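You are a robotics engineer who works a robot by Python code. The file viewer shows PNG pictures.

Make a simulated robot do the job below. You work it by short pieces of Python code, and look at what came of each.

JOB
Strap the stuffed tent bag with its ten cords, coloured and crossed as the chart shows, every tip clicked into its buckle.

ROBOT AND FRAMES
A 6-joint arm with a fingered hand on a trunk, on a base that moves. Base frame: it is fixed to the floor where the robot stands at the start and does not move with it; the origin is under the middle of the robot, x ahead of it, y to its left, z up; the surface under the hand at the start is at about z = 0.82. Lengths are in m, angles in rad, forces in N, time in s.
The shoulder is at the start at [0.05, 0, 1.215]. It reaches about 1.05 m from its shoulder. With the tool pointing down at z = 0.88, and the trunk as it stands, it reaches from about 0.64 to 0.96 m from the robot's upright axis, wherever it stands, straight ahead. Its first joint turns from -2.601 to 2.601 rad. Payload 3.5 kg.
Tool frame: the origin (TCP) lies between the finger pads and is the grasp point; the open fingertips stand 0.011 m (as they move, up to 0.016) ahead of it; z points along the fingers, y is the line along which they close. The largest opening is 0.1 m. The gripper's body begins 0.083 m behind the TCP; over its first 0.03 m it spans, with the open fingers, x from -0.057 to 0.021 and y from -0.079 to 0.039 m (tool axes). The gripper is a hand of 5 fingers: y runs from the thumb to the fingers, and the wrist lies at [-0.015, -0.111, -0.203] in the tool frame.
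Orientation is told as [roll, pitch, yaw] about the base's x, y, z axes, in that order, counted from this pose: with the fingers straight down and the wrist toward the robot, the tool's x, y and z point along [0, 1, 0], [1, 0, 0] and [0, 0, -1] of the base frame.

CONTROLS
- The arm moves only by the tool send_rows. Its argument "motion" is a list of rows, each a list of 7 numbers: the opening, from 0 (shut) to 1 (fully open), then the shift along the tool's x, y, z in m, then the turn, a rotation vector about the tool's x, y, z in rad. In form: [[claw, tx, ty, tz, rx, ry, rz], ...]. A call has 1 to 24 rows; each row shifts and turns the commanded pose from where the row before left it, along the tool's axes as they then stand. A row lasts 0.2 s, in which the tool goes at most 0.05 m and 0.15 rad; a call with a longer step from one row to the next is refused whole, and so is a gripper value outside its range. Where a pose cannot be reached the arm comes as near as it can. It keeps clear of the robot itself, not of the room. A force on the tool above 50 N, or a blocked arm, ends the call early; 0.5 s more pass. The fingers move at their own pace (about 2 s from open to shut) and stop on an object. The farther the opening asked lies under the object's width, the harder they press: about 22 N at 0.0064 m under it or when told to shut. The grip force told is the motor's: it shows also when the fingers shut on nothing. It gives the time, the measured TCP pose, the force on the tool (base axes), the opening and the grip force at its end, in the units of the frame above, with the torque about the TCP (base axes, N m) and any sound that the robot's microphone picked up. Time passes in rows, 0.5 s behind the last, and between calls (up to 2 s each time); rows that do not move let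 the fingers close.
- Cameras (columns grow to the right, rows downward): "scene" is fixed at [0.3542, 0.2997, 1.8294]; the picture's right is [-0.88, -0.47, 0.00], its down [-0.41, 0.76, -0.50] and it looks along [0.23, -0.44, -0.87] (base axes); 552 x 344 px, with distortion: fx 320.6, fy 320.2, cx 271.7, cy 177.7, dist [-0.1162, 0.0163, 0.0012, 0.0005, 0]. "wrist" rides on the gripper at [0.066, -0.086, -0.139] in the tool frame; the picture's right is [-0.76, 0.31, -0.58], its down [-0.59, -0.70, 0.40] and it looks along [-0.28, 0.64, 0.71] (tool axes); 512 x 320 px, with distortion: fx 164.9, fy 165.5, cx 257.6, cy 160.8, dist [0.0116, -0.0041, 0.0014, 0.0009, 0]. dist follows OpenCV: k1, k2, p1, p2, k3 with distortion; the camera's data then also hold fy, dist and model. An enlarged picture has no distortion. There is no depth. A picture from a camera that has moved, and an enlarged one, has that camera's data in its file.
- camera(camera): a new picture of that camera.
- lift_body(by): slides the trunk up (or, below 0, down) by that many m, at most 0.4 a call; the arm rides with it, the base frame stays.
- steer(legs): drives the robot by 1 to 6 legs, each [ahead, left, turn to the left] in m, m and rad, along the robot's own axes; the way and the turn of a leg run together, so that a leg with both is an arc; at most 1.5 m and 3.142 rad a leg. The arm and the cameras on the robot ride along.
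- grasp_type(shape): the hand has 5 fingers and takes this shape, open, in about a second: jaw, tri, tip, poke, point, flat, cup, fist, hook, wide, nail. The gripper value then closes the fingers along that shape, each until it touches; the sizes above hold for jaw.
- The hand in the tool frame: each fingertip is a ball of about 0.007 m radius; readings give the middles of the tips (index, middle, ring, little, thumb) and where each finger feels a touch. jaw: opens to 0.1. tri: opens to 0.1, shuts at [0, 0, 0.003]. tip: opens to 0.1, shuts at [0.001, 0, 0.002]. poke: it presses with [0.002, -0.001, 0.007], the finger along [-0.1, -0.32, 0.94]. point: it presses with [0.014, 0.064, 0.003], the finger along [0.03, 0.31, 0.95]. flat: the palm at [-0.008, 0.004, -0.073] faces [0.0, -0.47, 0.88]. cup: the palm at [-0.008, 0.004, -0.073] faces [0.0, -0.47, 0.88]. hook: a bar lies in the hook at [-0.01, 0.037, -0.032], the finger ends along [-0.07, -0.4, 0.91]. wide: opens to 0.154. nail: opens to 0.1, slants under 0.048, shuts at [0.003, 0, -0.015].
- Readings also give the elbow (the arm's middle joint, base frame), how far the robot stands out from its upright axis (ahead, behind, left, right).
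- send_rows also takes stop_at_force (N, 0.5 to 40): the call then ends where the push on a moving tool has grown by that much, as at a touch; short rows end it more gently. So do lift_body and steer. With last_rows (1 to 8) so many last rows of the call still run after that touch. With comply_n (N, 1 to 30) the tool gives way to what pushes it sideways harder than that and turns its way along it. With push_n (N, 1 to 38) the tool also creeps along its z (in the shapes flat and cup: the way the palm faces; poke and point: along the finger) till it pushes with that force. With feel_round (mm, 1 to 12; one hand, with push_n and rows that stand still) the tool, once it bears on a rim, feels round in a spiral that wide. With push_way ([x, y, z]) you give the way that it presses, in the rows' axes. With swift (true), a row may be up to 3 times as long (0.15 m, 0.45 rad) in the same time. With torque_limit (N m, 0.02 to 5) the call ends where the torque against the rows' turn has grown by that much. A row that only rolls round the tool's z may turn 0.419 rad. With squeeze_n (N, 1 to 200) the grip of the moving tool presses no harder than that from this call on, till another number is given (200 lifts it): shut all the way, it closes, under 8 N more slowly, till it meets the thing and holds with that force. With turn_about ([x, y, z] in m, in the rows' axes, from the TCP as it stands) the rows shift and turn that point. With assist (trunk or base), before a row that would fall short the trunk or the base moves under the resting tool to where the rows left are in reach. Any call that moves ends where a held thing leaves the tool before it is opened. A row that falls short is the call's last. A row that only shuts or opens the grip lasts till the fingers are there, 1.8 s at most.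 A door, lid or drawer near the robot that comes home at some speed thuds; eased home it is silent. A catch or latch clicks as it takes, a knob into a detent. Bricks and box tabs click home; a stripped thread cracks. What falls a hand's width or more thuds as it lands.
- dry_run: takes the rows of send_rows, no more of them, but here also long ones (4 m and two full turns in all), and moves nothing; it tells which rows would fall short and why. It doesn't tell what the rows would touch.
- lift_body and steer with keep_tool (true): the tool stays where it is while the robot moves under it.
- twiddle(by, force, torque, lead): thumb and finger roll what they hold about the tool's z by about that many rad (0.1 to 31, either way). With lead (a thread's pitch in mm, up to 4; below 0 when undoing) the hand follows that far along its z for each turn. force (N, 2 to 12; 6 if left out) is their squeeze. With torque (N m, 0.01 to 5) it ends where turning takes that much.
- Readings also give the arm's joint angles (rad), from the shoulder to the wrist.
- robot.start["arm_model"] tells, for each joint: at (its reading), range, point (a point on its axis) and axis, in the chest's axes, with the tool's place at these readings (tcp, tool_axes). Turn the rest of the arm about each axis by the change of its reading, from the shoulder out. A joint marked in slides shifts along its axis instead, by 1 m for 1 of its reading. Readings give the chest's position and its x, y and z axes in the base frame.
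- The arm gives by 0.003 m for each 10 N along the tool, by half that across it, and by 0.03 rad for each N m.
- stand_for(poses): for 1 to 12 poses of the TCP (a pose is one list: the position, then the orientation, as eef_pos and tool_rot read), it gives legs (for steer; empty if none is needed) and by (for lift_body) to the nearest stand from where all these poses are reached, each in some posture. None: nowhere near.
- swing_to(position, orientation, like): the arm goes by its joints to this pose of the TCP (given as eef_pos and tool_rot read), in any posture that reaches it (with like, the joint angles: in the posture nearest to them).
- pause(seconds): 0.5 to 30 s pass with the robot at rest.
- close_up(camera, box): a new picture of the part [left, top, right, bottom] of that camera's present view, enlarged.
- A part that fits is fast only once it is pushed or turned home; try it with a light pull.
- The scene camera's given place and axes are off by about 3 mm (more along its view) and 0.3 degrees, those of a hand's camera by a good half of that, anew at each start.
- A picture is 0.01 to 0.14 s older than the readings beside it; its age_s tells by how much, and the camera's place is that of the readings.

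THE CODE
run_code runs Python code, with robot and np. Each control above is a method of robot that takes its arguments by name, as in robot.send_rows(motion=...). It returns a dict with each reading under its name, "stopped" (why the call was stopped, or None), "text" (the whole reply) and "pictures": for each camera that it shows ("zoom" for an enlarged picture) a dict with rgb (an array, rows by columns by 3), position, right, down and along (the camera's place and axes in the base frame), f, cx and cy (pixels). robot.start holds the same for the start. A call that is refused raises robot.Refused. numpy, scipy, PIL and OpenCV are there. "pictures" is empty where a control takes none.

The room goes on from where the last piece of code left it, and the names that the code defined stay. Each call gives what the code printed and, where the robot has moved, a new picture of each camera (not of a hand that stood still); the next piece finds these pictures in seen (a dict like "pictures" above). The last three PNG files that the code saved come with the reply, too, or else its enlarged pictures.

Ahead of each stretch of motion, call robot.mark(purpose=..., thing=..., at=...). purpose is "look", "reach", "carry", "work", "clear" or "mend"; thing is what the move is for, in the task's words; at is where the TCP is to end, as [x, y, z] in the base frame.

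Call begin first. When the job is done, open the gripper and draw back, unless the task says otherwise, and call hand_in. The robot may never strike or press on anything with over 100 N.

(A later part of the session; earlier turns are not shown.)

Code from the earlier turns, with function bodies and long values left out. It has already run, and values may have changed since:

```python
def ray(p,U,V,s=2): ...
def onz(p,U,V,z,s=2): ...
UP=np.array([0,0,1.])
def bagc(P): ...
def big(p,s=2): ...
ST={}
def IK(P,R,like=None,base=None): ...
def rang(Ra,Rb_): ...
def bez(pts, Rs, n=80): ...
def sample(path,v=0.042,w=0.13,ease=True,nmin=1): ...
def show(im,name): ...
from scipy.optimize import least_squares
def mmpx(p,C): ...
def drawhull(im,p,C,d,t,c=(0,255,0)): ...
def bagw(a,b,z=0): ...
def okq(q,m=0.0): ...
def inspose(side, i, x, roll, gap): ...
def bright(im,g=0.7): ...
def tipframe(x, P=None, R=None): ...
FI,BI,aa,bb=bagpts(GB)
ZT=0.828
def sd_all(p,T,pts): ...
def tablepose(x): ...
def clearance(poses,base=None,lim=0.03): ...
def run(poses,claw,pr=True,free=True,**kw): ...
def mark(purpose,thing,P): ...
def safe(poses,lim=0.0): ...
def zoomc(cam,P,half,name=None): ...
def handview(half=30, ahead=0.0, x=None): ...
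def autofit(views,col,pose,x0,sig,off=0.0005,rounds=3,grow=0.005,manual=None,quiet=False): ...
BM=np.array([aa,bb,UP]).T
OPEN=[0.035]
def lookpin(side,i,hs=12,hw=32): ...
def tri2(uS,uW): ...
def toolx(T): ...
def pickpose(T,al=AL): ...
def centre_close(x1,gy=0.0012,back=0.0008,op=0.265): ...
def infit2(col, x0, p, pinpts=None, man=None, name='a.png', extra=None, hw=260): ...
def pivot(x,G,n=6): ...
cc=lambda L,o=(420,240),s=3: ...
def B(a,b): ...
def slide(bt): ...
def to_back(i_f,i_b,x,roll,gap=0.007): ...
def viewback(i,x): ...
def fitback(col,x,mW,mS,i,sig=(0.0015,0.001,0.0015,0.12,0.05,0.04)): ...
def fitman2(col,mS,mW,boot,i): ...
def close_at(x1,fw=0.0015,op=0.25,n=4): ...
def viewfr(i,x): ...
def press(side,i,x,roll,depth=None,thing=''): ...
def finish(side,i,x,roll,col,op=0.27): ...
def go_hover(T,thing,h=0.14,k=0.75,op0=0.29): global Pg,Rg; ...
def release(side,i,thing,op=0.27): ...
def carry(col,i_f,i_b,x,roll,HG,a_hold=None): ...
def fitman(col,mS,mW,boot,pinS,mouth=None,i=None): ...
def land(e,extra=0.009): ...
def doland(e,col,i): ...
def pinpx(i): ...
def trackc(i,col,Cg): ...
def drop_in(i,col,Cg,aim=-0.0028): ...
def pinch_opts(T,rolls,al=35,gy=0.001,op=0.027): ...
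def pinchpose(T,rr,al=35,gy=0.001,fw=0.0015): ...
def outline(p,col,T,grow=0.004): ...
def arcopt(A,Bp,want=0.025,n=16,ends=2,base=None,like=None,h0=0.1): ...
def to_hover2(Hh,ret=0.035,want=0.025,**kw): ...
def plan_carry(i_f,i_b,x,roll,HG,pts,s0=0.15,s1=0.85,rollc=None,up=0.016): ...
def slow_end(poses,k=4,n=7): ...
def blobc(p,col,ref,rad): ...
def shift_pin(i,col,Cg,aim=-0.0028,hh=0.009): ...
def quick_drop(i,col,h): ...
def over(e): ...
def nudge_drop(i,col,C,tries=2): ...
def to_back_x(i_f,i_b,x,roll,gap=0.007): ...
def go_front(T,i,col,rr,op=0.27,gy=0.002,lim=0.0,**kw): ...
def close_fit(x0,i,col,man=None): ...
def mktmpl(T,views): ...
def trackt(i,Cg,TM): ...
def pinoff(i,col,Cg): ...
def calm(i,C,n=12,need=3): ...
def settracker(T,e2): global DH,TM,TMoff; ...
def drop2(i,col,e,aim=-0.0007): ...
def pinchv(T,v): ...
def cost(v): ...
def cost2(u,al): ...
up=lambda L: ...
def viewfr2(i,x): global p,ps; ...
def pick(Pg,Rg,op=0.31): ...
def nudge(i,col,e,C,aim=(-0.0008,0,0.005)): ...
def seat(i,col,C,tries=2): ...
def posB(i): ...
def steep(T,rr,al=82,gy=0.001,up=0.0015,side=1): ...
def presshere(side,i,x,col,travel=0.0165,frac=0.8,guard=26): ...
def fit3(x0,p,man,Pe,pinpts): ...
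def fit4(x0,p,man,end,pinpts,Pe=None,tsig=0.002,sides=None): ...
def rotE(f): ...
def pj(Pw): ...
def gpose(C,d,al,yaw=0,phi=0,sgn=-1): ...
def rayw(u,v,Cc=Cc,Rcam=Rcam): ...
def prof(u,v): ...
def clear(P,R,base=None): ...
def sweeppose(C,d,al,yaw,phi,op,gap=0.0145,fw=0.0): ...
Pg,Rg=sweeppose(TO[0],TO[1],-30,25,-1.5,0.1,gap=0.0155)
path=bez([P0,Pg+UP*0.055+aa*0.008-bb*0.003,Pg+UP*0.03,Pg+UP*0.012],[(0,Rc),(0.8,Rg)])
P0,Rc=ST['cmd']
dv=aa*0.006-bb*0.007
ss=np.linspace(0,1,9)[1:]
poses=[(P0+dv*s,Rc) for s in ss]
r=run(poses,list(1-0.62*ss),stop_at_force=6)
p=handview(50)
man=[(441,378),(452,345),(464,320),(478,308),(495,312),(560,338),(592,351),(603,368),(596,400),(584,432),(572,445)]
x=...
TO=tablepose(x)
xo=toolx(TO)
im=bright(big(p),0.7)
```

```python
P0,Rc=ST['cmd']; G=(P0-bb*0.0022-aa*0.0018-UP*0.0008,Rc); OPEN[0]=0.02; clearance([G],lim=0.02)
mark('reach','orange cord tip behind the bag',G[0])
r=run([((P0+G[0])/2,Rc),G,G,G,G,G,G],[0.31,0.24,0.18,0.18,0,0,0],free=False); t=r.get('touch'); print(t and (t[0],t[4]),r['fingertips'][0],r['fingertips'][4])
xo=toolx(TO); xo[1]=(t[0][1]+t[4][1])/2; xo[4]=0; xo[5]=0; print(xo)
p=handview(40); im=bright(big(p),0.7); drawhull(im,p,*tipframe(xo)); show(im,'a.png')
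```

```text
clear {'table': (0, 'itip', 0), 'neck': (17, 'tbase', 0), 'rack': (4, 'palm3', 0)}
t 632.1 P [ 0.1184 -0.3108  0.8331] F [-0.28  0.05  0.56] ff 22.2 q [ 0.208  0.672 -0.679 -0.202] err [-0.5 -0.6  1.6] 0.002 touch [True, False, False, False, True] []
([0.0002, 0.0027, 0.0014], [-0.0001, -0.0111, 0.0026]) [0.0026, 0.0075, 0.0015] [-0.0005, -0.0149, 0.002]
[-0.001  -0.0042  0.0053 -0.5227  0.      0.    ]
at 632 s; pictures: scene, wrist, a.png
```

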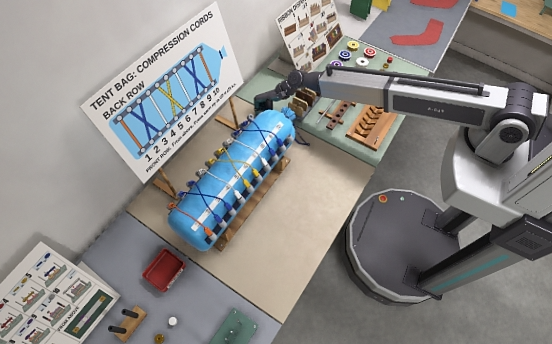

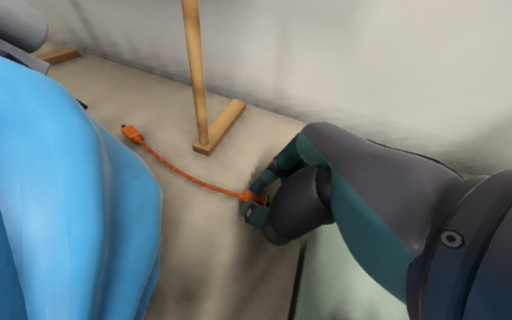

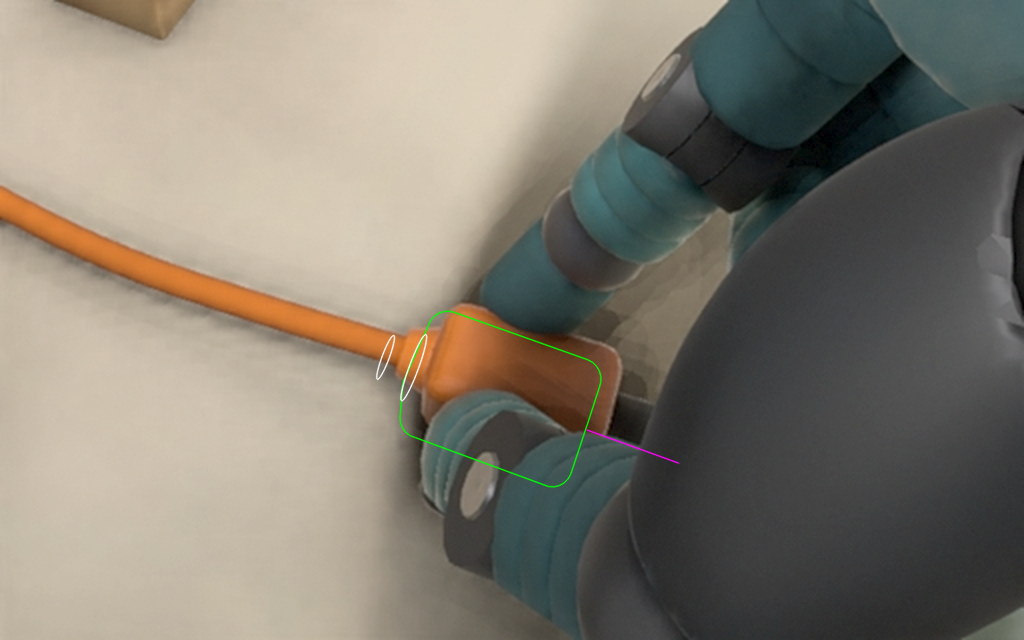

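```python
OPEN[0]=0.0135; P0,Rc=ST['cmd']
path=bez([P0,bagw(0.128,-0.305,0.92),bagw(0.125,-0.36,1.0),bagw(0.10,-0.37,1.13),bagw(0.07,-0.335,1.20)],[(0,Rc)])
poses=sample(path,v=0.032,w=0.1); print(np.array([bagc(P) for P,R in poses]).round(3))
clearance(poses[1:],lim=0.03)
if safe(poses,-0.001):
    mark('carry','orange cord out from behind the bag',poses[-1][0]); r=run(poses,0,stop_at_force=None) if False else run(poses,0); print(r['fingertips'][0],r['fingertips'][4])
```

```text
[[ 0.12  -0.31   0.847]
 [ 0.122 -0.313  0.877]
 [ 0.123 -0.318  0.907]
 [ 0.122 -0.326  0.937]
 [ 0.121 -0.333  0.966]
 [ 0.118 -0.34   0.996]
 [ 0.114 -0.346  1.026]
 [ 0.109 -0.351  1.055]
 [ 0.104 -0.353  1.085]
 [ 0.097 -0.353  1.115]
 [ 0.089 -0.351  1.144]
 [ 0.08  -0.345  1.173]
 [ 0.073 -0.339  1.192]
 [ 0.07  -0.335  1.2  ]]
clear {'neck': (29, 'tbase', 0)}
n 14 bad [] min [ 1.279  0.143  0.461 -1.18  -0.185] max [ 1.824  0.204  0.657 -0.693  0.133] maxstep 0.05
clear {'table': (15, 'itip', 0), 'neck': (18, 'tbase', 0), 'rack': (15, 'palm3', 0)}
t 635.5 P [ 0.0703 -0.3348  1.2006] F [-1.   0.2 -0.4] ff 21.5 q [ 0.145  0.459 -1.18   0.136] err [0.3 0.2 0.6] 0.002 touch [True, False, False, False, True] []
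[0.0026, 0.0075, 0.0015] [0.0025, -0.0151, 0.0019]
at 636 s; pictures: scene, wrist
```

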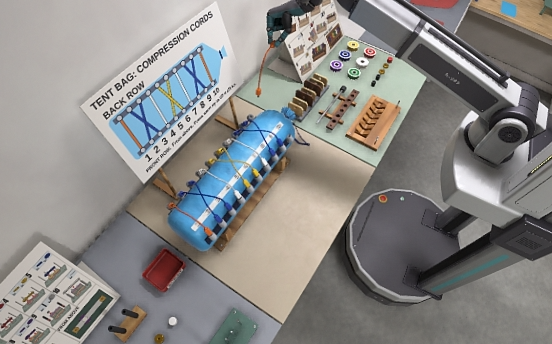

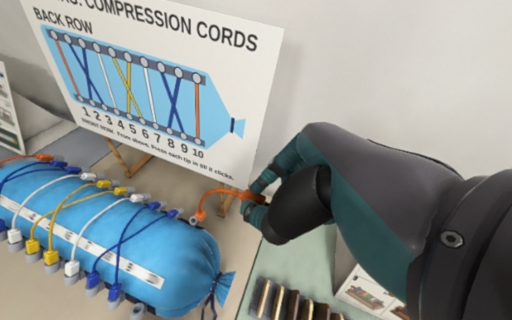

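```python
Q=ST['P']+BM@np.array([0,0.075,-0.155])
Ts=zoomc('scene',Q,22); Tw=zoomc('wrist',Q,40); show(np.hstack([bright(big(Ts),0.85)[:640,200:900],bright(big(Tw),0.85)[:640,150:850]]),'a.png')
pc=robot.close_up(camera='wrist',box=[20,0,290,170])['pictures']['zoom']; show(big(pc),'b.png')
pc=robot.close_up(camera='wrist',box=[0,140,280,315])['pictures']['zoom']; show(big(pc),'c.png')
```

```text
at 636 s; pictures: a.png, b.png, c.png
```

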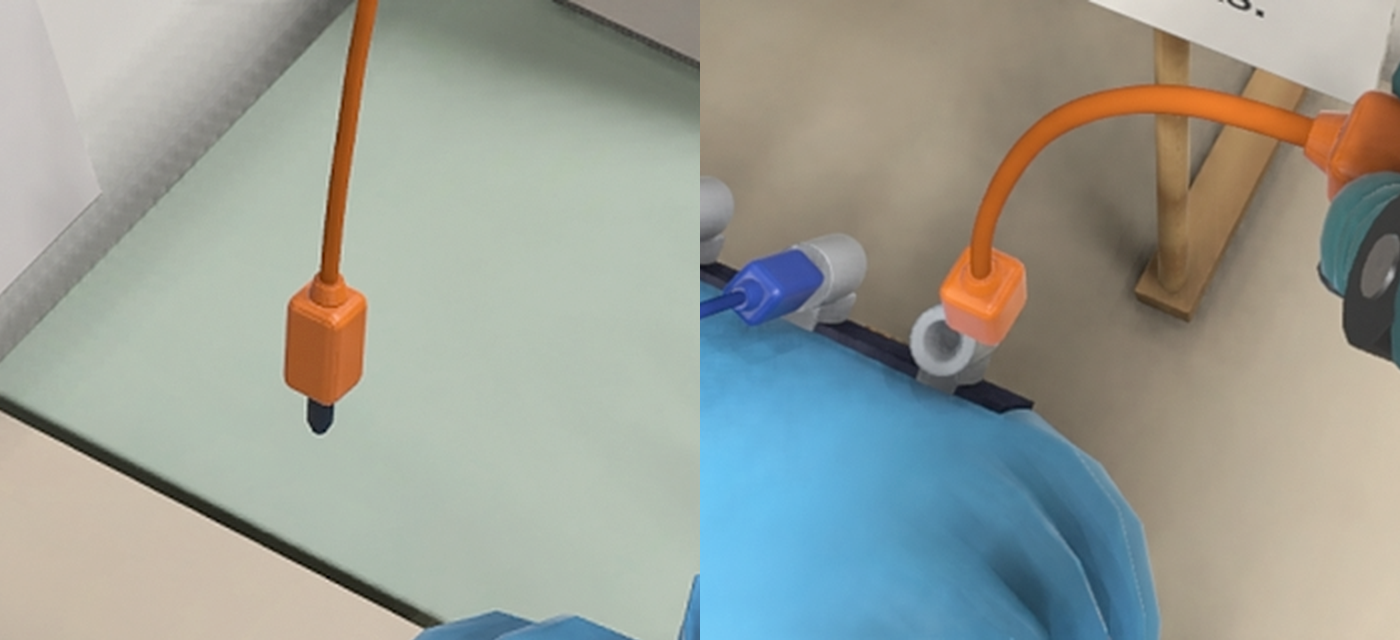

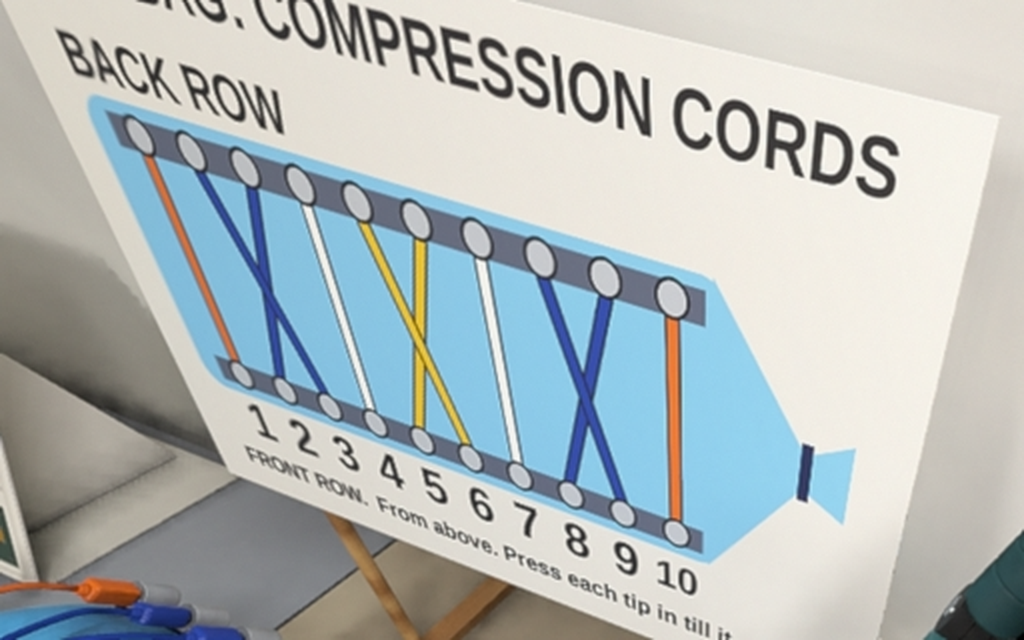

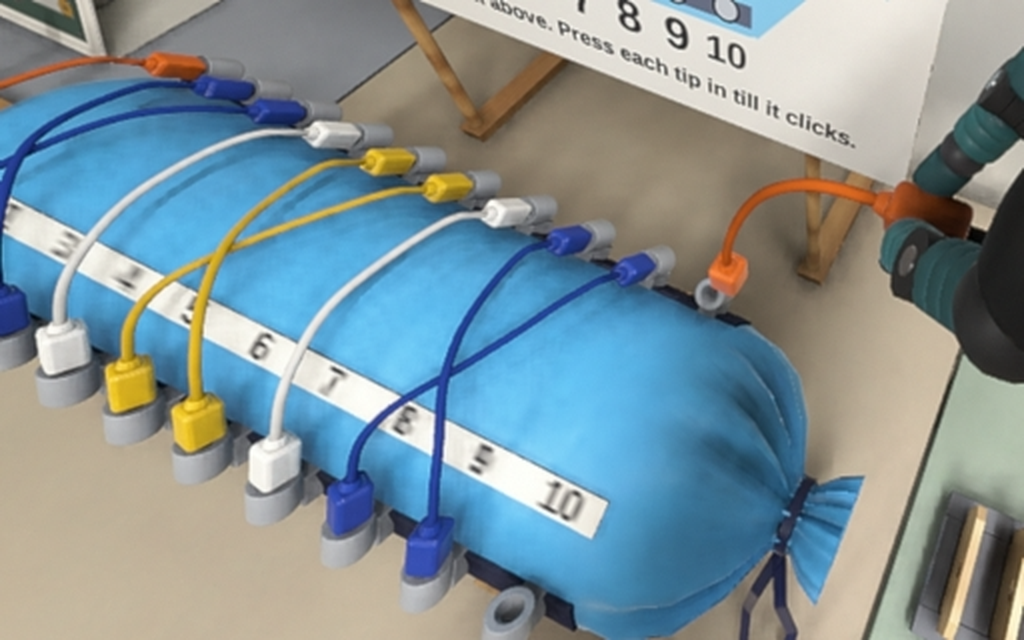

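```python
Pb,e=tri2((329,281),(982,268)); o,dr=ray(Ts,319+200,433); dr=dr/np.linalg.norm(dr); Qs=o+dr*np.linspace(0.6,1.2,3000)[:,None]; k=np.abs(np.linalg.norm(Qs-Pb,axis=1)-0.0405)+(Qs[:,2]>Pb[2]-0.015); Pe=Qs[k.argmin()]
HO=(Pe-ST['P'])@BM; print(e,(Pb-ST['P'])@BM,HO)
P0,Rc=ST['cmd']; OPEN[0]=0.0135
dT=-bb; CT=bagw(-0.225,-0.07,ZT); Pl,Rl=gpose(CT,dT,-30,0,0,-1); Pl=Pl+UP*0.001; print(bagc(Pl),IK(Pl,Rl).round(3),rang(Rl,Rc))
Pn,Rn=pickpose((CT,dT,UP)); print(IK(Pn,Rn,like=np.array([-0.9,1.1,0,0.1,-1,-1.5,1])).round(3))
for al in(-30,-10,10,30,50): print(al,IK(*gpose(CT,dT,al,0,0,-1),like=np.array([-0.9,1.1,0,0.1,-1,-1.0,1])).round(3))
path=bez([P0,bagw(0.03,-0.27,1.26),bagw(-0.12,-0.08,1.30),bagw(-0.235,0.06,1.17),bagw(-0.23,0.05,0.95),bagw(-0.226,-0.055,0.875),Pl+UP*0.012],[(0,Rc),(0.8,Rl)])
poses=sample(path,v=0.04,w=0.12)
for P,R in poses: print(bagc(P).round(3),(bagc(P)+HO).round(3),IK(P,R)[[0,1,3,4,5,6]].round(2))
print(safe(poses))
```

```text
[0.0002, 0.0002] [-0.0007  0.088  -0.1214] [-0.0007  0.0941 -0.1613]
[-0.226  -0.072   0.8329] [-0.65   1.088  0.    -0.02  -0.398 -0.31   1.259] 0.04542910095110327
[-0.968  1.2    0.     0.183 -0.968 -1.612  0.933]
-30 [-0.65   1.086  0.    -0.02  -0.4   -0.308  1.262]
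-10 [-0.755  1.185  0.     0.01  -0.593 -0.708  1.278]
10 [-0.848  1.233  0.     0.061 -0.711 -1.062  1.192]
30 [-0.919  1.234  0.     0.122 -0.831 -1.363  1.076]
50 [-0.968  1.2    0.     0.183 -0.968 -1.613  0.933]
[ 0.061 -0.321  1.211] [ 0.061 -0.227  1.049] [ 0.06  1.84  0.14  0.44 -1.19  0.17]
[ 0.041 -0.293  1.226] [ 0.04  -0.199  1.065] [ 0.01  1.88  0.12  0.4  -1.19  0.23]
[ 0.019 -0.263  1.236] [ 0.018 -0.169  1.074] [-0.05  1.9   0.11  0.36 -1.19  0.3 ]
[-0.004 -0.232  1.24 ] [-0.005 -0.138  1.079] [-0.11  1.92  0.09  0.31 -1.19  0.36]
[-0.027 -0.202  1.241] [-0.028 -0.108  1.08 ] [-0.18  1.93  0.08  0.26 -1.18  0.43]
[-0.051 -0.172  1.238] [-0.052 -0.078  1.076] [-0.25  1.93  0.07  0.21 -1.17  0.5 ]
[-0.074 -0.142  1.23 ] [-0.075 -0.048  1.068] [-0.32  1.93  0.05  0.15 -1.15  0.58]
[-0.097 -0.114  1.218] [-0.098 -0.02   1.056] [-0.4   1.91  0.04  0.1  -1.12  0.65]
[-0.119 -0.087  1.201] [-0.12   0.007  1.039] [-0.47  1.88  0.03  0.04 -1.09  0.73]
[-0.14  -0.063  1.18 ] [-0.141  0.031  1.018] [-0.53  1.84  0.02 -0.02 -1.05  0.8 ]
[-0.159 -0.042  1.154] [-0.16   0.052  0.993] [-0.59  1.79  0.01 -0.07 -1.    0.87]
[-0.177 -0.025  1.124] [-0.177  0.069  0.963] [-0.64  1.74  0.   -0.12 -0.94  0.94]
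[-0.191 -0.012  1.091] [-0.192  0.082  0.93 ] [-0.69  1.67 -0.   -0.17 -0.88  1.01]
[-0.204 -0.004  1.056] [-0.204  0.09   0.894] [-0.72  1.59 -0.01 -0.22 -0.81  1.07]
[-0.213 -0.002  1.019] [-0.214  0.092  0.857] [-0.74  1.51 -0.01 -0.26 -0.74  1.13]
[-0.22  -0.005  0.981] [-0.22   0.089  0.82 ] [-0.74  1.43 -0.02 -0.3  -0.66  1.18]
[-0.224 -0.014  0.944] [-0.225  0.08   0.783] [-0.74  1.35 -0.02 -0.33 -0.58  1.22]
[-0.226 -0.029  0.908] [-0.227  0.065  0.747] [-0.72  1.27 -0.02 -0.36 -0.5   1.25]
[-0.226 -0.049  0.876] [-0.227  0.045  0.714] [-0.69  1.19 -0.02 -0.37 -0.42  1.25]
[-0.226 -0.065  0.854] [-0.227  0.029  0.693] [-0.66  1.13 -0.03 -0.37 -0.36  1.24]
[-0.226 -0.072  0.845] [-0.227  0.022  0.684] [-0.65  1.11 -0.03 -0.37 -0.33  1.23]
n 21 bad [12, 13, 14, 15, 16, 17, 18, 19, 20] min [ 1.112 -0.026 -0.373 -1.195  0.166] max [ 1.933  0.138  0.442 -0.332  1.251] maxstep 0.08
clear {'table': (14, 'itip', 20)}
would fall short: row 14, 15, 16, 17, 18, 19, 20, 21 (row 14: joint 3 at its end (1 is at the shoulder); short by 0.038 m and 0.0 rad; the last pose is in reach with the trunk moved by -0.5 m; with assist the robot looks for a place from which the rows are in reach)
False
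at 636 s; pictures: scene, wrist
```

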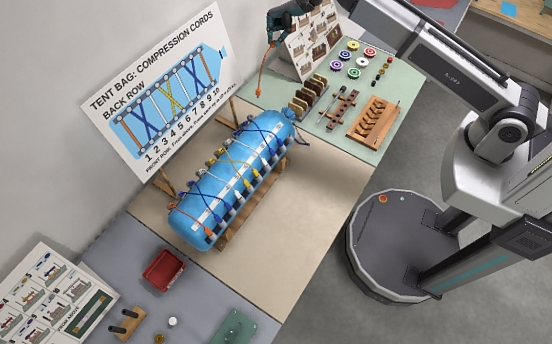

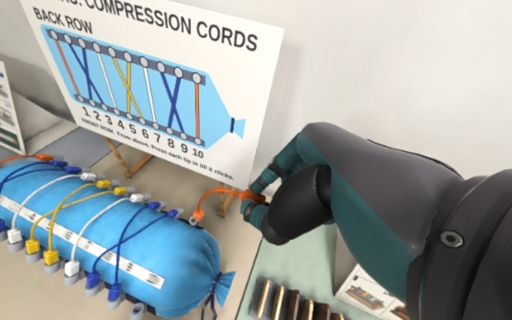

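```python
CT=bagw(-0.195,-0.035,ZT); Pl,Rl=gpose(CT,dT,-30,0,0,-1); Pl=Pl+UP*0.001
for al in(-30,10,50): G=gpose(CT,dT,al,0,0,-1); OPEN[0]=0.03; print(al,IK(*G,like=np.array([-0.9,1.1,0,0.1,-1,-1.0,1])).round(3),end=' '); clearance([G],lim=0.05)
OPEN[0]=0.0135
path=bez([P0,bagw(0.03,-0.27,1.26),bagw(-0.10,-0.06,1.31),bagw(-0.205,0.10,1.18),bagw(-0.20,0.09,0.95),bagw(-0.196,-0.02,0.875),Pl+UP*0.012],[(0,Rc),(0.8,Rl)])
poses=sample(path,v=0.04,w=0.12)
for P,R in poses: print(bagc(P).round(3),(bagc(P)+HO).round(3),IK(P,R)[[3]].round(3))
if safe(poses):
    mark('carry','orange cord onto the front table for a new grip',Pl); r=run(poses,0); print(r['fingertips'][0],r['fingertips'][4])
    p=handview(50); im=bright(big(p),0.8); show(im,'a.png')
```

```text
-30 [-0.661  1.129  0.     0.021 -0.376 -0.352  1.242] clear {'table': (1, 'itip', 0)}
10 [-0.841  1.259  0.     0.105 -0.701 -1.078  1.167] clear {'table': (1, 'itip', 0)}
50 [-0.954  1.223  0.     0.226 -0.974 -1.615  0.907] clear {'table': (2, 'itip', 0)}
[ 0.061 -0.321  1.211] [ 0.061 -0.227  1.05 ] [0.138]
[ 0.043 -0.291  1.227] [ 0.042 -0.196  1.066] [0.126]
[ 0.023 -0.259  1.237] [ 0.022 -0.164  1.076] [0.114]
[ 0.002 -0.226  1.243] [ 0.001 -0.132  1.082] [0.102]
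[-0.019 -0.193  1.245] [-0.019 -0.098  1.083] [0.091]
[-0.04  -0.159  1.242] [-0.04  -0.065  1.081] [0.081]
[-0.061 -0.127  1.235] [-0.061 -0.033  1.073] [0.072]
[-0.081 -0.096  1.223] [-0.082 -0.002  1.062] [0.064]
[-0.101 -0.066  1.207] [-0.101  0.028  1.046] [0.058]
[-0.119 -0.039  1.186] [-0.12   0.055  1.025] [0.052]
[-0.137 -0.015  1.16 ] [-0.137  0.08   0.999] [0.047]
[-0.152  0.005  1.13 ] [-0.153  0.099  0.969] [0.043]
[-0.165  0.02   1.097] [-0.166  0.115  0.935] [0.039]
[-0.176  0.03   1.06 ] [-0.177  0.124  0.899] [0.036]
[-0.185  0.034  1.022] [-0.185  0.128  0.861] [0.033]
[-0.191  0.031  0.984] [-0.191  0.125  0.822] [0.03]
[-0.194  0.022  0.946] [-0.195  0.116  0.784] [0.027]
[-0.196  0.007  0.909] [-0.197  0.101  0.748] [0.024]
[-0.196 -0.013  0.876] [-0.197  0.081  0.715] [0.02]
[-0.196 -0.03   0.854] [-0.197  0.064  0.693] [0.016]
[-0.196 -0.037  0.845] [-0.197  0.057  0.684] [0.016]
n 21 bad [] min [ 1.153  0.016 -0.358 -1.193  0.167] max [ 1.931  0.138  0.442 -0.374  1.239] maxstep 0.08
clear {'table': (14, 'itip', 20)}
t 641.0 P [-0.1967 -0.0362  0.8438] F [ 0.5 -1.1 -0.4] ff 22.3 q [ 0.017 -0.337 -0.374  1.201] err [-0.7  0.9 -1.1] 0.003 touch [True, False, False, False, True] []
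[0.0019, 0.0082, 0.0022] [0.0008, -0.0145, 0.0009]
at 641 s; pictures: scene, wrist, a.png
```

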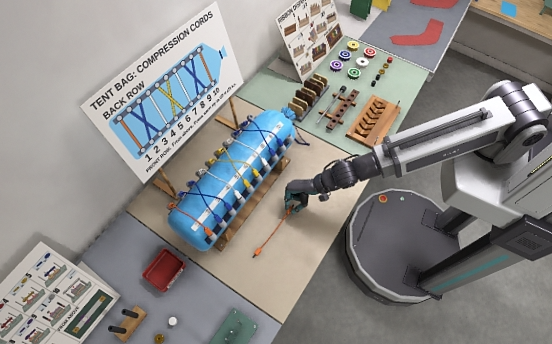

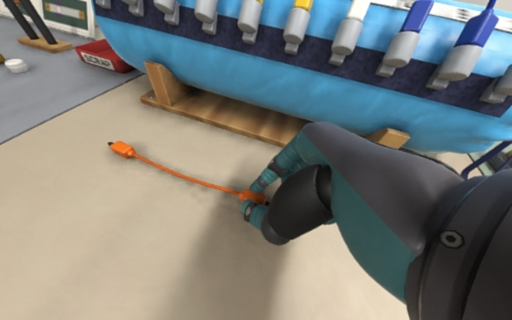

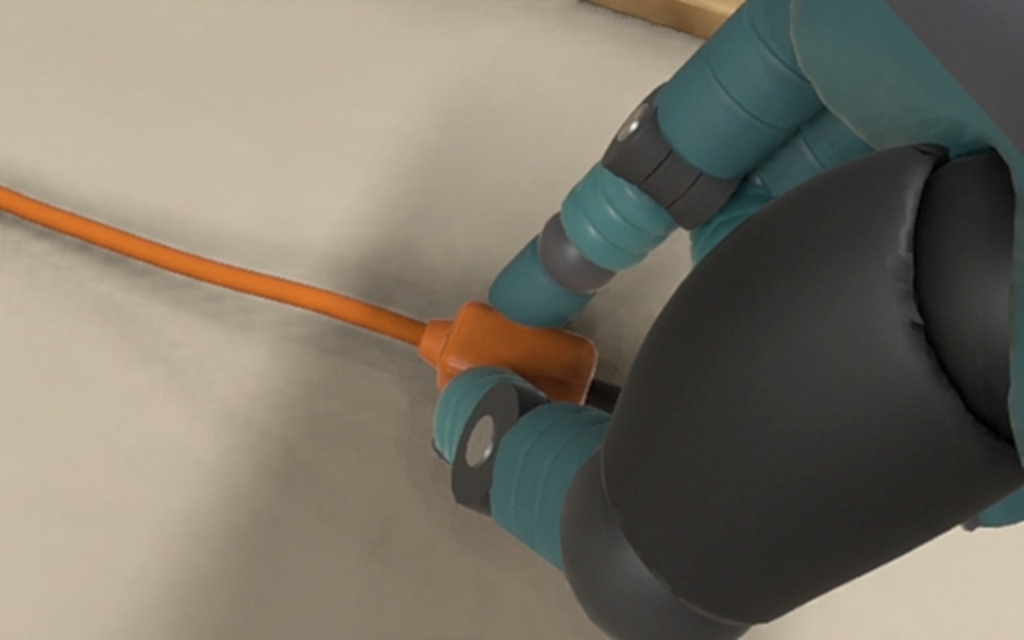

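```python
Pd=Pl-UP*0.0015
r=run([(Pd+UP*0.005,Rl),(Pd+UP*0.001,Rl),(Pd,Rl),(Pd,Rl)],[0,0,0,0.31],free=False,stop_at_force=None) if False else run([(Pd+UP*0.005,Rl),(Pd+UP*0.001,Rl),(Pd,Rl),(Pd,Rl)],[0,0,0,0.31],free=False)
Cb=ST['P']+ST['R']@np.array([-0.002,-0.002,0.003]); Cb[2]=ZT; OPEN[0]=0.031
ss=0.5-0.5*np.cos(np.pi*np.linspace(0,1,16)[1:]); ss=np.linspace(0,1,13)[1:]; ss=np.cumsum([0.5]+[1]*10+[0.7,0.3]); ss/=ss[-1]
poses=[]
for s in ss:
    P,R=gpose(Cb,dT,-30+80*s,0,0,-1); poses.append((P+UP*(0.009*min(1,s*5)),R))
if safe(poses):
    mark('reach','orange cord tip on the table',pickpose((Cb,dT,UP))[0]); r=run(poses,0.31)
    p=handview(45); im=bright(big(p),0.85); drawhull(im,p,Cb,dT,UP); show(im,'b.png')
    vS=zoomc('scene',Cb,12); im=bright(big(vS),0.85); drawhull(im,vS,Cb,dT,UP); show(im,'a.png')
```

```text
t 643.3 P [-0.1961 -0.0378  0.8315] F [-0.5 -0.6  2.2] ff 0.0 q [ 0.023 -0.351 -0.356  1.215] err [-0.2 -0.7  0.1] 0.005 touch [False, False, False, False, True] []
n 13 bad [] min [ 1.146  0.02  -0.974 -1.621  0.899] max [ 1.274  0.218 -0.425 -0.418  1.262] maxstep 0.14
clear {'table': (3, 'itip', 0)}
t 646.5 P [-0.1996 -0.0374  0.8423] F [ 0.4 -0.4 -0.3] ff 0.0 q [ 0.222 -0.974 -1.627  0.894] err [-0.6 -1.   1.2] 0.009 touch [] []
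at 647 s; pictures: scene, wrist, b.png, a.png
```

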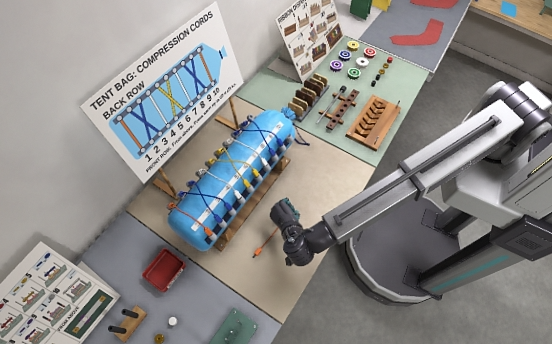

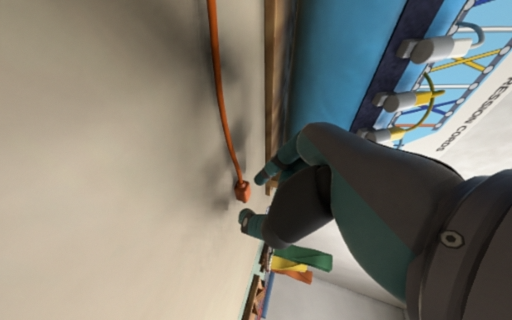

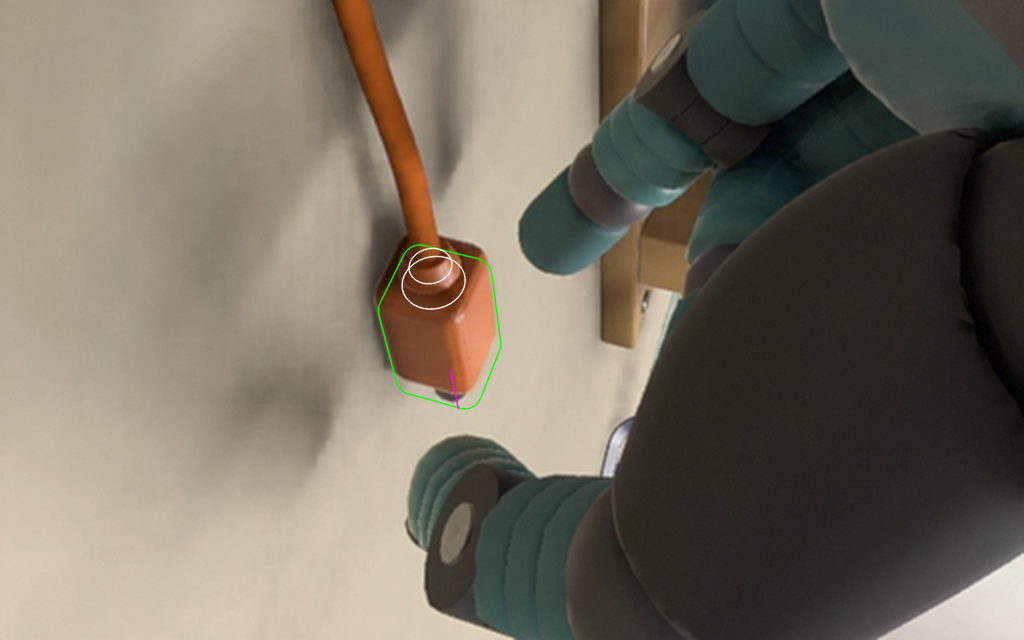

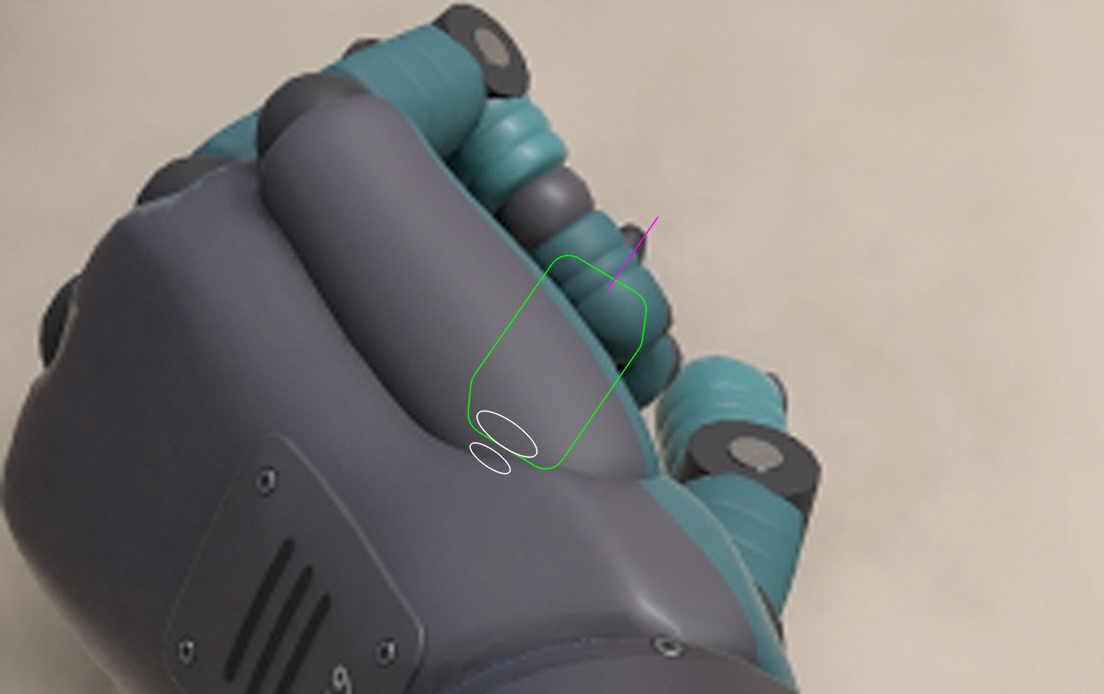

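```python
man=np.array([(376,298),(383,275),(398,246),(406,237),(450,238),(478,245),(488,262),(493,300),(495,335),(484,362),(470,390),(440,388),(402,377),(392,360),(382,325)],float)
pe=onz(vS,637,228,ZT)
def res(x):
    T=tablepose(x[:3]); mm=mmpx(p,T[0]); s1,s2=sd_all(p,T,man+x[3:]/mm); return np.r_[s1*mm/0.0003,(T[0]+T[1]*0.0238-pe)[:2]/0.0005,x[3:]/0.0005]
s=least_squares(res,[Cb[0],Cb[1],np.arctan2(dT[1],dT[0]),0,0],x_scale=[0.001,0.001,0.05,0.001,0.001]); T=tablepose(s.x[:3]); print(bagc(T[0]),T[1]@BM,(T[0]-Cb)@BM*1000,s.x[3:]*1000,np.sqrt(np.mean(s.fun**2)))
col='orange'; i_f=i_b=9
Pg,Rg=pickpose(T); mark('reach','orange cord tip on the table',Pg); r=pick(Pg,Rg)
t=r['touch']; xh=toolx(T); xh[1]=(t[0][1]+t[4][1])/2; xh[0]+=0.0004; print(xh)
p=handview(30,0,xh); im=bright(big(p),0.85); drawhull(im,p,*tipframe(xh)); show(im,'a.png')
```

```text
[-0.1971 -0.036   0.828 ] [ 0.0204 -0.9998  0.    ] [1.0173 2.0504 0.    ] [0.5566 0.1906] 0.6460256172920333
t 650.1 P [-0.1978 -0.0345  0.8335] F [ 0.06 -0.02  0.74] ff 22.0 q [ 0.222 -0.977 -1.6    0.895] err [ 0.3 -0.3  1.6] 0.003 touch [True, False, False, False, True] []
([0.0011, 0.0125, 0.0026], [0.0001, -0.0026, 0.0017]) [0.0004, 0.0147, 0.0026] [0.0002, -0.0077, 0.0016]
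[ 0.0037  0.005   0.0046  0.875  -0.0006  0.001 ]
at 650 s; pictures: scene, wrist, a.png
```

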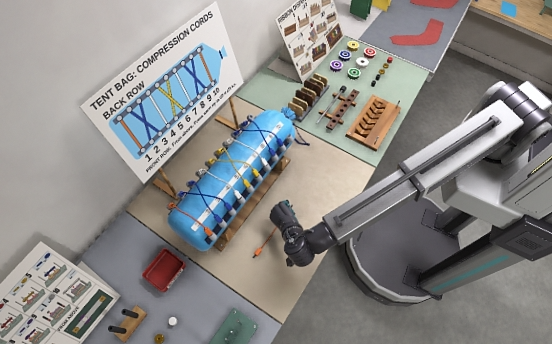

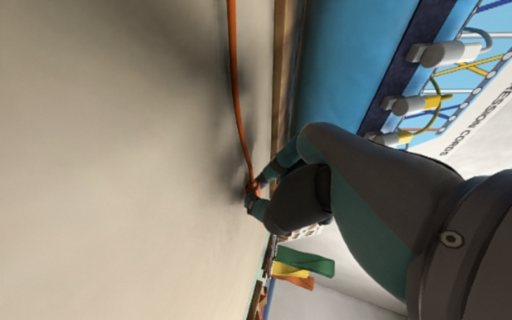

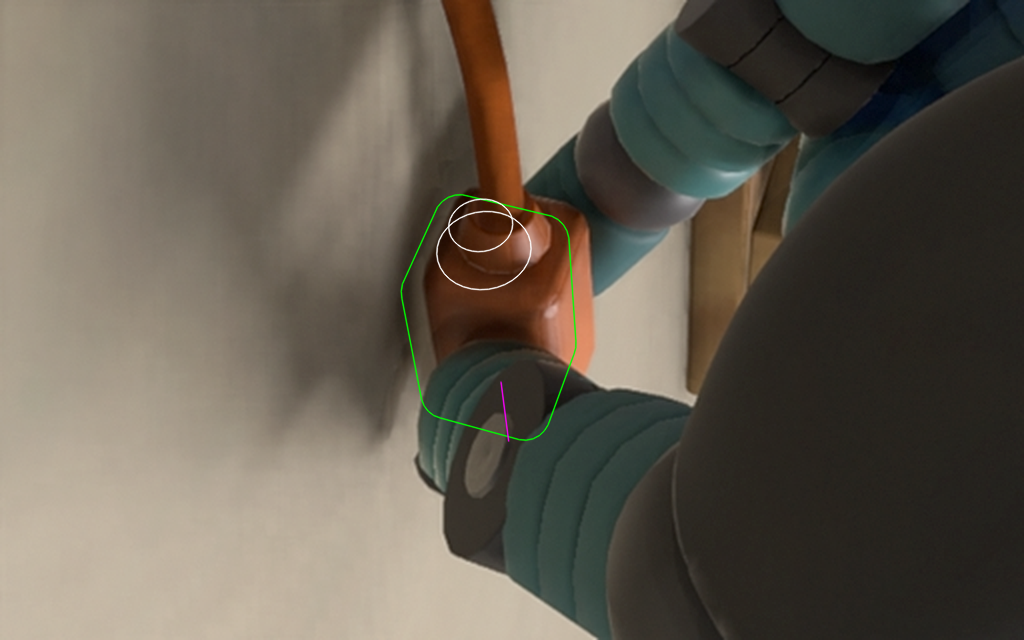

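```python
man=[(423,285),(428,262),(440,235),(465,195),(475,188),(540,195),(570,203),(586,220),(591,270),(595,320),(594,345),(585,370),(428,320),(435,360)]
x1=np.array([0.0023,0.005,0.0033,np.radians(50),0.01,0]); xh=infit2('orange',x1,p,man=man)
OPEN[0]=0.0135
for rr in(5,10,15,20):
    G=inspose(1,9,xh,np.radians(rr),-0.012); q=IK(*G,like=np.array([0,1.5,0,0.25,0.8,-1.4,-1.2])); print(rr,q.round(2),okq(q),end=' '); clearance([G],lim=0.015)
roll=np.radians(13); HG=np.array([-0.088,0.04,-0.122])
poses=slow_end(plan_carry(i_f,i_b,xh,roll,HG,[(-0.205,-0.03,0.93),(-0.23,-0.11,1.06),(-0.15,-0.23,1.125)],s0=0.15,s1=0.85,up=0.014,rollc=np.radians(14)),4,6)
print(safe(poses),len(poses))
for P,R in poses: print(bagc(P).round(3),IK(P,R)[[1,3,4,5,6]].round(2),(-tipframe(xh,P,R)[1]@BM).round(2))
```

```text
rms 0.44 in hand [3.3 4.9 1.3] [49.5 -0.6 -4.1] pin [-12.6   4.6  19.9]
5 [-0.06  1.51  0.    0.28  0.76 -1.48 -1.29] True clear {'bag': (8, 'ttip', 0), 'buckle': (2, 'itip', 0), 'end': (8, 'ttip', 0)}
10 [-0.04  1.5   0.    0.26  0.8  -1.43 -1.25] True clear {'bag': (6, 'ttip', 0), 'buckle': (2, 'itip', 0), 'end': (6, 'ttip', 0)}
15 [-0.03  1.49  0.    0.25  0.84 -1.37 -1.22] True clear {'bag': (5, 'ttip', 0), 'buckle': (2, 'itip', 0), 'end': (5, 'ttip', 0)}
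20 [-0.03  1.48  0.    0.24  0.89 -1.31 -1.2 ] True clear {'bag': (3, 'ttip', 0), 'buckle': (2, 'itip', 0), 'end': (3, 'ttip', 0)}
lean 8.0
n 24 bad [] min [ 1.246  0.12  -0.984 -1.772 -1.219] max [ 1.747  0.212  0.819 -1.438  0.879] maxstep 0.13
clear {'table': (22, 'itip', 0)}
True 24
[-0.2   -0.035  0.852] [ 1.25  0.21 -0.98 -1.62  0.88] [-0.01  1.   -0.01]
[-0.203 -0.042  0.891] [ 1.3   0.19 -0.98 -1.64  0.84] [-0.01  1.   -0.01]
[-0.204 -0.054  0.923] [ 1.36  0.18 -0.92 -1.67  0.73] [ 0.  1. -0.]
[-0.204 -0.064  0.944] [ 1.41  0.18 -0.81 -1.7   0.61] [0.01 1.   0.01]
[-0.202 -0.075  0.964] [ 1.46  0.17 -0.71 -1.73  0.49] [0.01 1.   0.05]
[-0.199 -0.088  0.985] [ 1.51  0.16 -0.6  -1.75  0.37] [-0.   1.   0.1]
[-0.195 -0.102  1.004] [ 1.56  0.16 -0.49 -1.76  0.25] [-0.02  0.99  0.17]
[-0.188 -0.117  1.022] [ 1.6   0.15 -0.38 -1.77  0.14] [-0.03  0.97  0.25]
[-0.18  -0.133  1.04 ] [ 1.64  0.15 -0.27 -1.77  0.02] [-0.05  0.94  0.35]
[-0.17  -0.149  1.056] [ 1.68  0.14 -0.15 -1.77 -0.1 ] [-0.07  0.89  0.45]
[-0.159 -0.164  1.069] [ 1.7   0.14 -0.04 -1.76 -0.22] [-0.1   0.82  0.56]
[-0.145 -0.179  1.081] [ 1.72  0.13  0.08 -1.74 -0.33] [-0.14  0.74  0.65]
[-0.131 -0.192  1.09 ] [ 1.74  0.13  0.19 -1.71 -0.45] [-0.18  0.65  0.74]
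[-0.116 -0.204  1.098] [ 1.75  0.13  0.3  -1.68 -0.57] [-0.24  0.54  0.81]
[-0.101 -0.215  1.104] [ 1.75  0.13  0.41 -1.64 -0.69] [-0.3   0.42  0.86]
[-0.084 -0.224  1.109] [ 1.74  0.13  0.52 -1.6  -0.81] [-0.37  0.31  0.88]
[-0.07  -0.231  1.112] [ 1.73  0.12  0.62 -1.55 -0.93] [-0.45  0.19  0.87]
[-0.054 -0.237  1.113] [ 1.72  0.12  0.72 -1.49 -1.06] [-0.53  0.09  0.84]
[-0.038 -0.241  1.113] [ 1.7   0.12  0.78 -1.45 -1.16] [-0.59  0.03  0.81]
[-0.024 -0.244  1.112] [ 1.69  0.13  0.81 -1.44 -1.2 ] [-0.61  0.    0.79]
[-0.011 -0.246  1.111] [ 1.69  0.14  0.82 -1.44 -1.21] [-0.62  0.    0.79]
[-0.001 -0.247  1.11 ] [ 1.68  0.15  0.82 -1.44 -1.21] [-0.62 -0.    0.79]
[ 0.005 -0.247  1.108] [ 1.68  0.16  0.82 -1.44 -1.22] [-0.62 -0.    0.79]
[ 0.007 -0.247  1.108] [ 1.68  0.16  0.82 -1.44 -1.22] [-0.62 -0.    0.79]
at 650 s; pictures: scene, wrist, a.png
```

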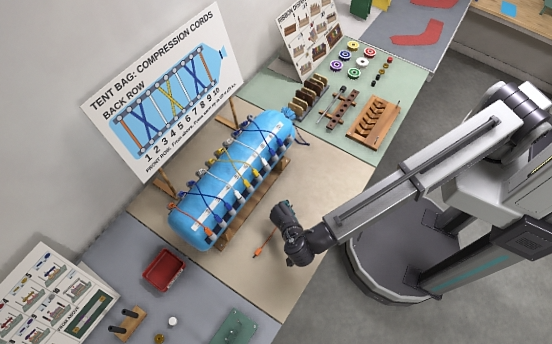

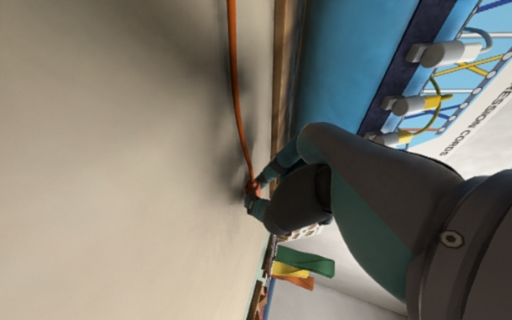

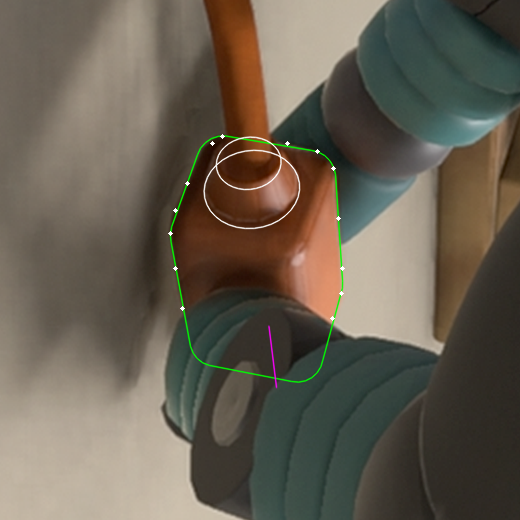

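```python
mark('carry','orange cord, free tip to front buckle 10',poses[-1][0]); r=run(poses,0); print(r['fingertips'][0],r['fingertips'][4])
```

```text
t 655.5 P [ 0.0067 -0.2477  1.1086] F [-0.2  0.6 -0.9] ff 22.0 q [ 0.162  0.813 -1.435 -1.216] err [-0.1 -0.7  0.5] 0.002 touch [True, False, False, False, True] []
[0.0004, 0.0147, 0.0026] [0.0013, -0.0065, 0.0019]
at 656 s; pictures: scene, wrist
```

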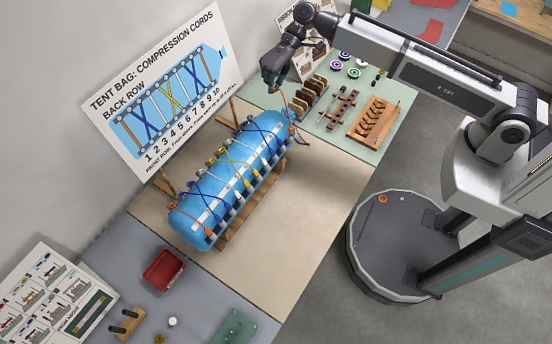

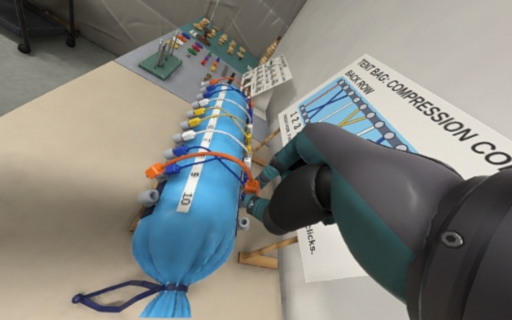

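```python
Ts,Tw=lookpin(-1,i_f,hs=14,hw=36)
```

```text
at 658 s; pictures: a.png
```

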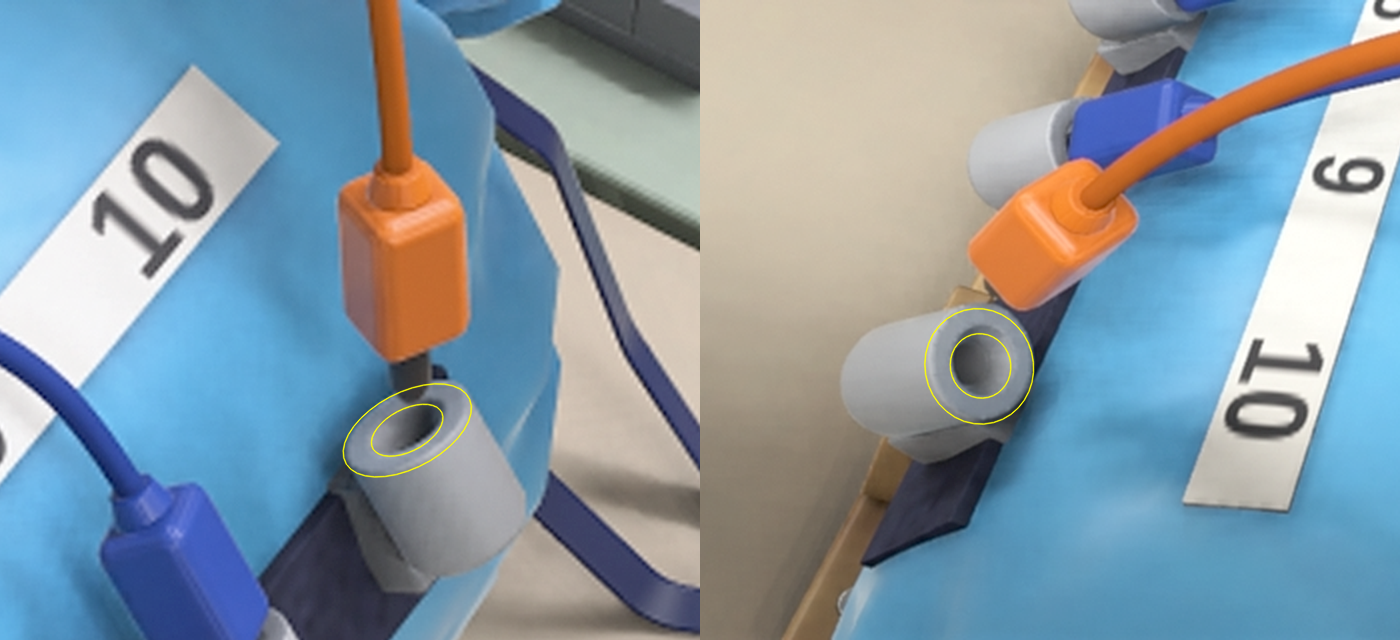

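```python
mS=[(338,200),(346,182),(420,160),(442,180),(463,205),(467,260),(469,320),(460,338),(430,350),(388,361),(368,345),(346,313),(341,250)]
mW=[(968,253),(985,228),(1012,196),(1045,177),(1078,159),(1092,162),(1128,202),(1139,222),(1105,255),(1065,286),(1027,310),(1005,299),(985,278)]
T,e2=fitman(col,mS,mW,((398,176),(1090,205)),(413,400),mouth=((408,429),(981,364)),i=i_f)
settracker(T,e2); okc,C=calm(i_f,T[0],need=2)
```

```text
res mm 0.12 C [-0.0772 -0.2041  1.0112] d [-0.1664  0.1201 -0.9787] t [-0.8564  0.4744  0.2038] off [-0.3 -0.  -0.2  0. ]
mouth [-0.1  0.   0.3] pin-mouth [-2.9  5.8 14.8] pin px [407.3843 399.653 ] hang [-0.088  0.046 -0.121]
match [0.98, 0.93] [0.0001, 0.0001] 660.9 [-0.4  4.  12.6] [0.0004, 0.0147, 0.0026] [0.0013, -0.0065, 0.0019]
match [0.98, 0.91] [0.0002, 0.0002] 663.9 [ 0.9  3.2 11.4] [0.0004, 0.0147, 0.0026] [0.0013, -0.0065, 0.0019]
match [0.94, 0.86] [0.0002, 0.0002] 666.8 [-2.4 -3.2 11. ] [0.0006, 0.014, 0.0028] [0.0005, -0.0089, 0.003]
match [0.94, 0.87] [0.0001, 0.0001] 667.4 [-2.5 -3.2 11. ] [0.0006, 0.014, 0.0028] [0.0005, -0.0089, 0.003]
match [0.92, 0.78] [0.0006, 0.0006] 667.9 [-3.6 -5.  10.7] [0.002, 0.0142, 0.003] [0.0, -0.0079, 0.0036]
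match [0.85, 0.85] [0.0019, 0.0019] 669.2 [-3.6 -2.9 15.2] [0.0017, 0.0145, 0.003] [0.0009, -0.0089, 0.0029]
match [0.91, 0.76] [0.0001, 0.0001] 671.4 [ 3.6  8.5 11.7] [0.0017, 0.0145, 0.003] [0.0022, -0.0083, 0.0032]
match [0.93, 0.63] [0.0004, 0.0004] 673.9 [-1.2 -4.2 10.6] [0.0017, 0.0145, 0.003] [0.0003, -0.0082, 0.0033]
match [0.94, 0.84] [0.0002, 0.0002] 674.4 [-1.4 -5.   9.5] [0.0017, 0.0145, 0.003] [0.0003, -0.0082, 0.0033]
match [0.94, 0.84] [0.0002, 0.0002] 674.9 [-1.5 -5.   9.5] [0.0017, 0.0145, 0.003] [0.0003, -0.0082, 0.0033]
match [0.94, 0.85] [0.0001, 0.0001] 675.4 [-1.5 -4.6  9.8] [0.0017, 0.0145, 0.003] [0.0003, -0.0082, 0.0033]
at 676 s; pictures: scene, wrist, a.png
```

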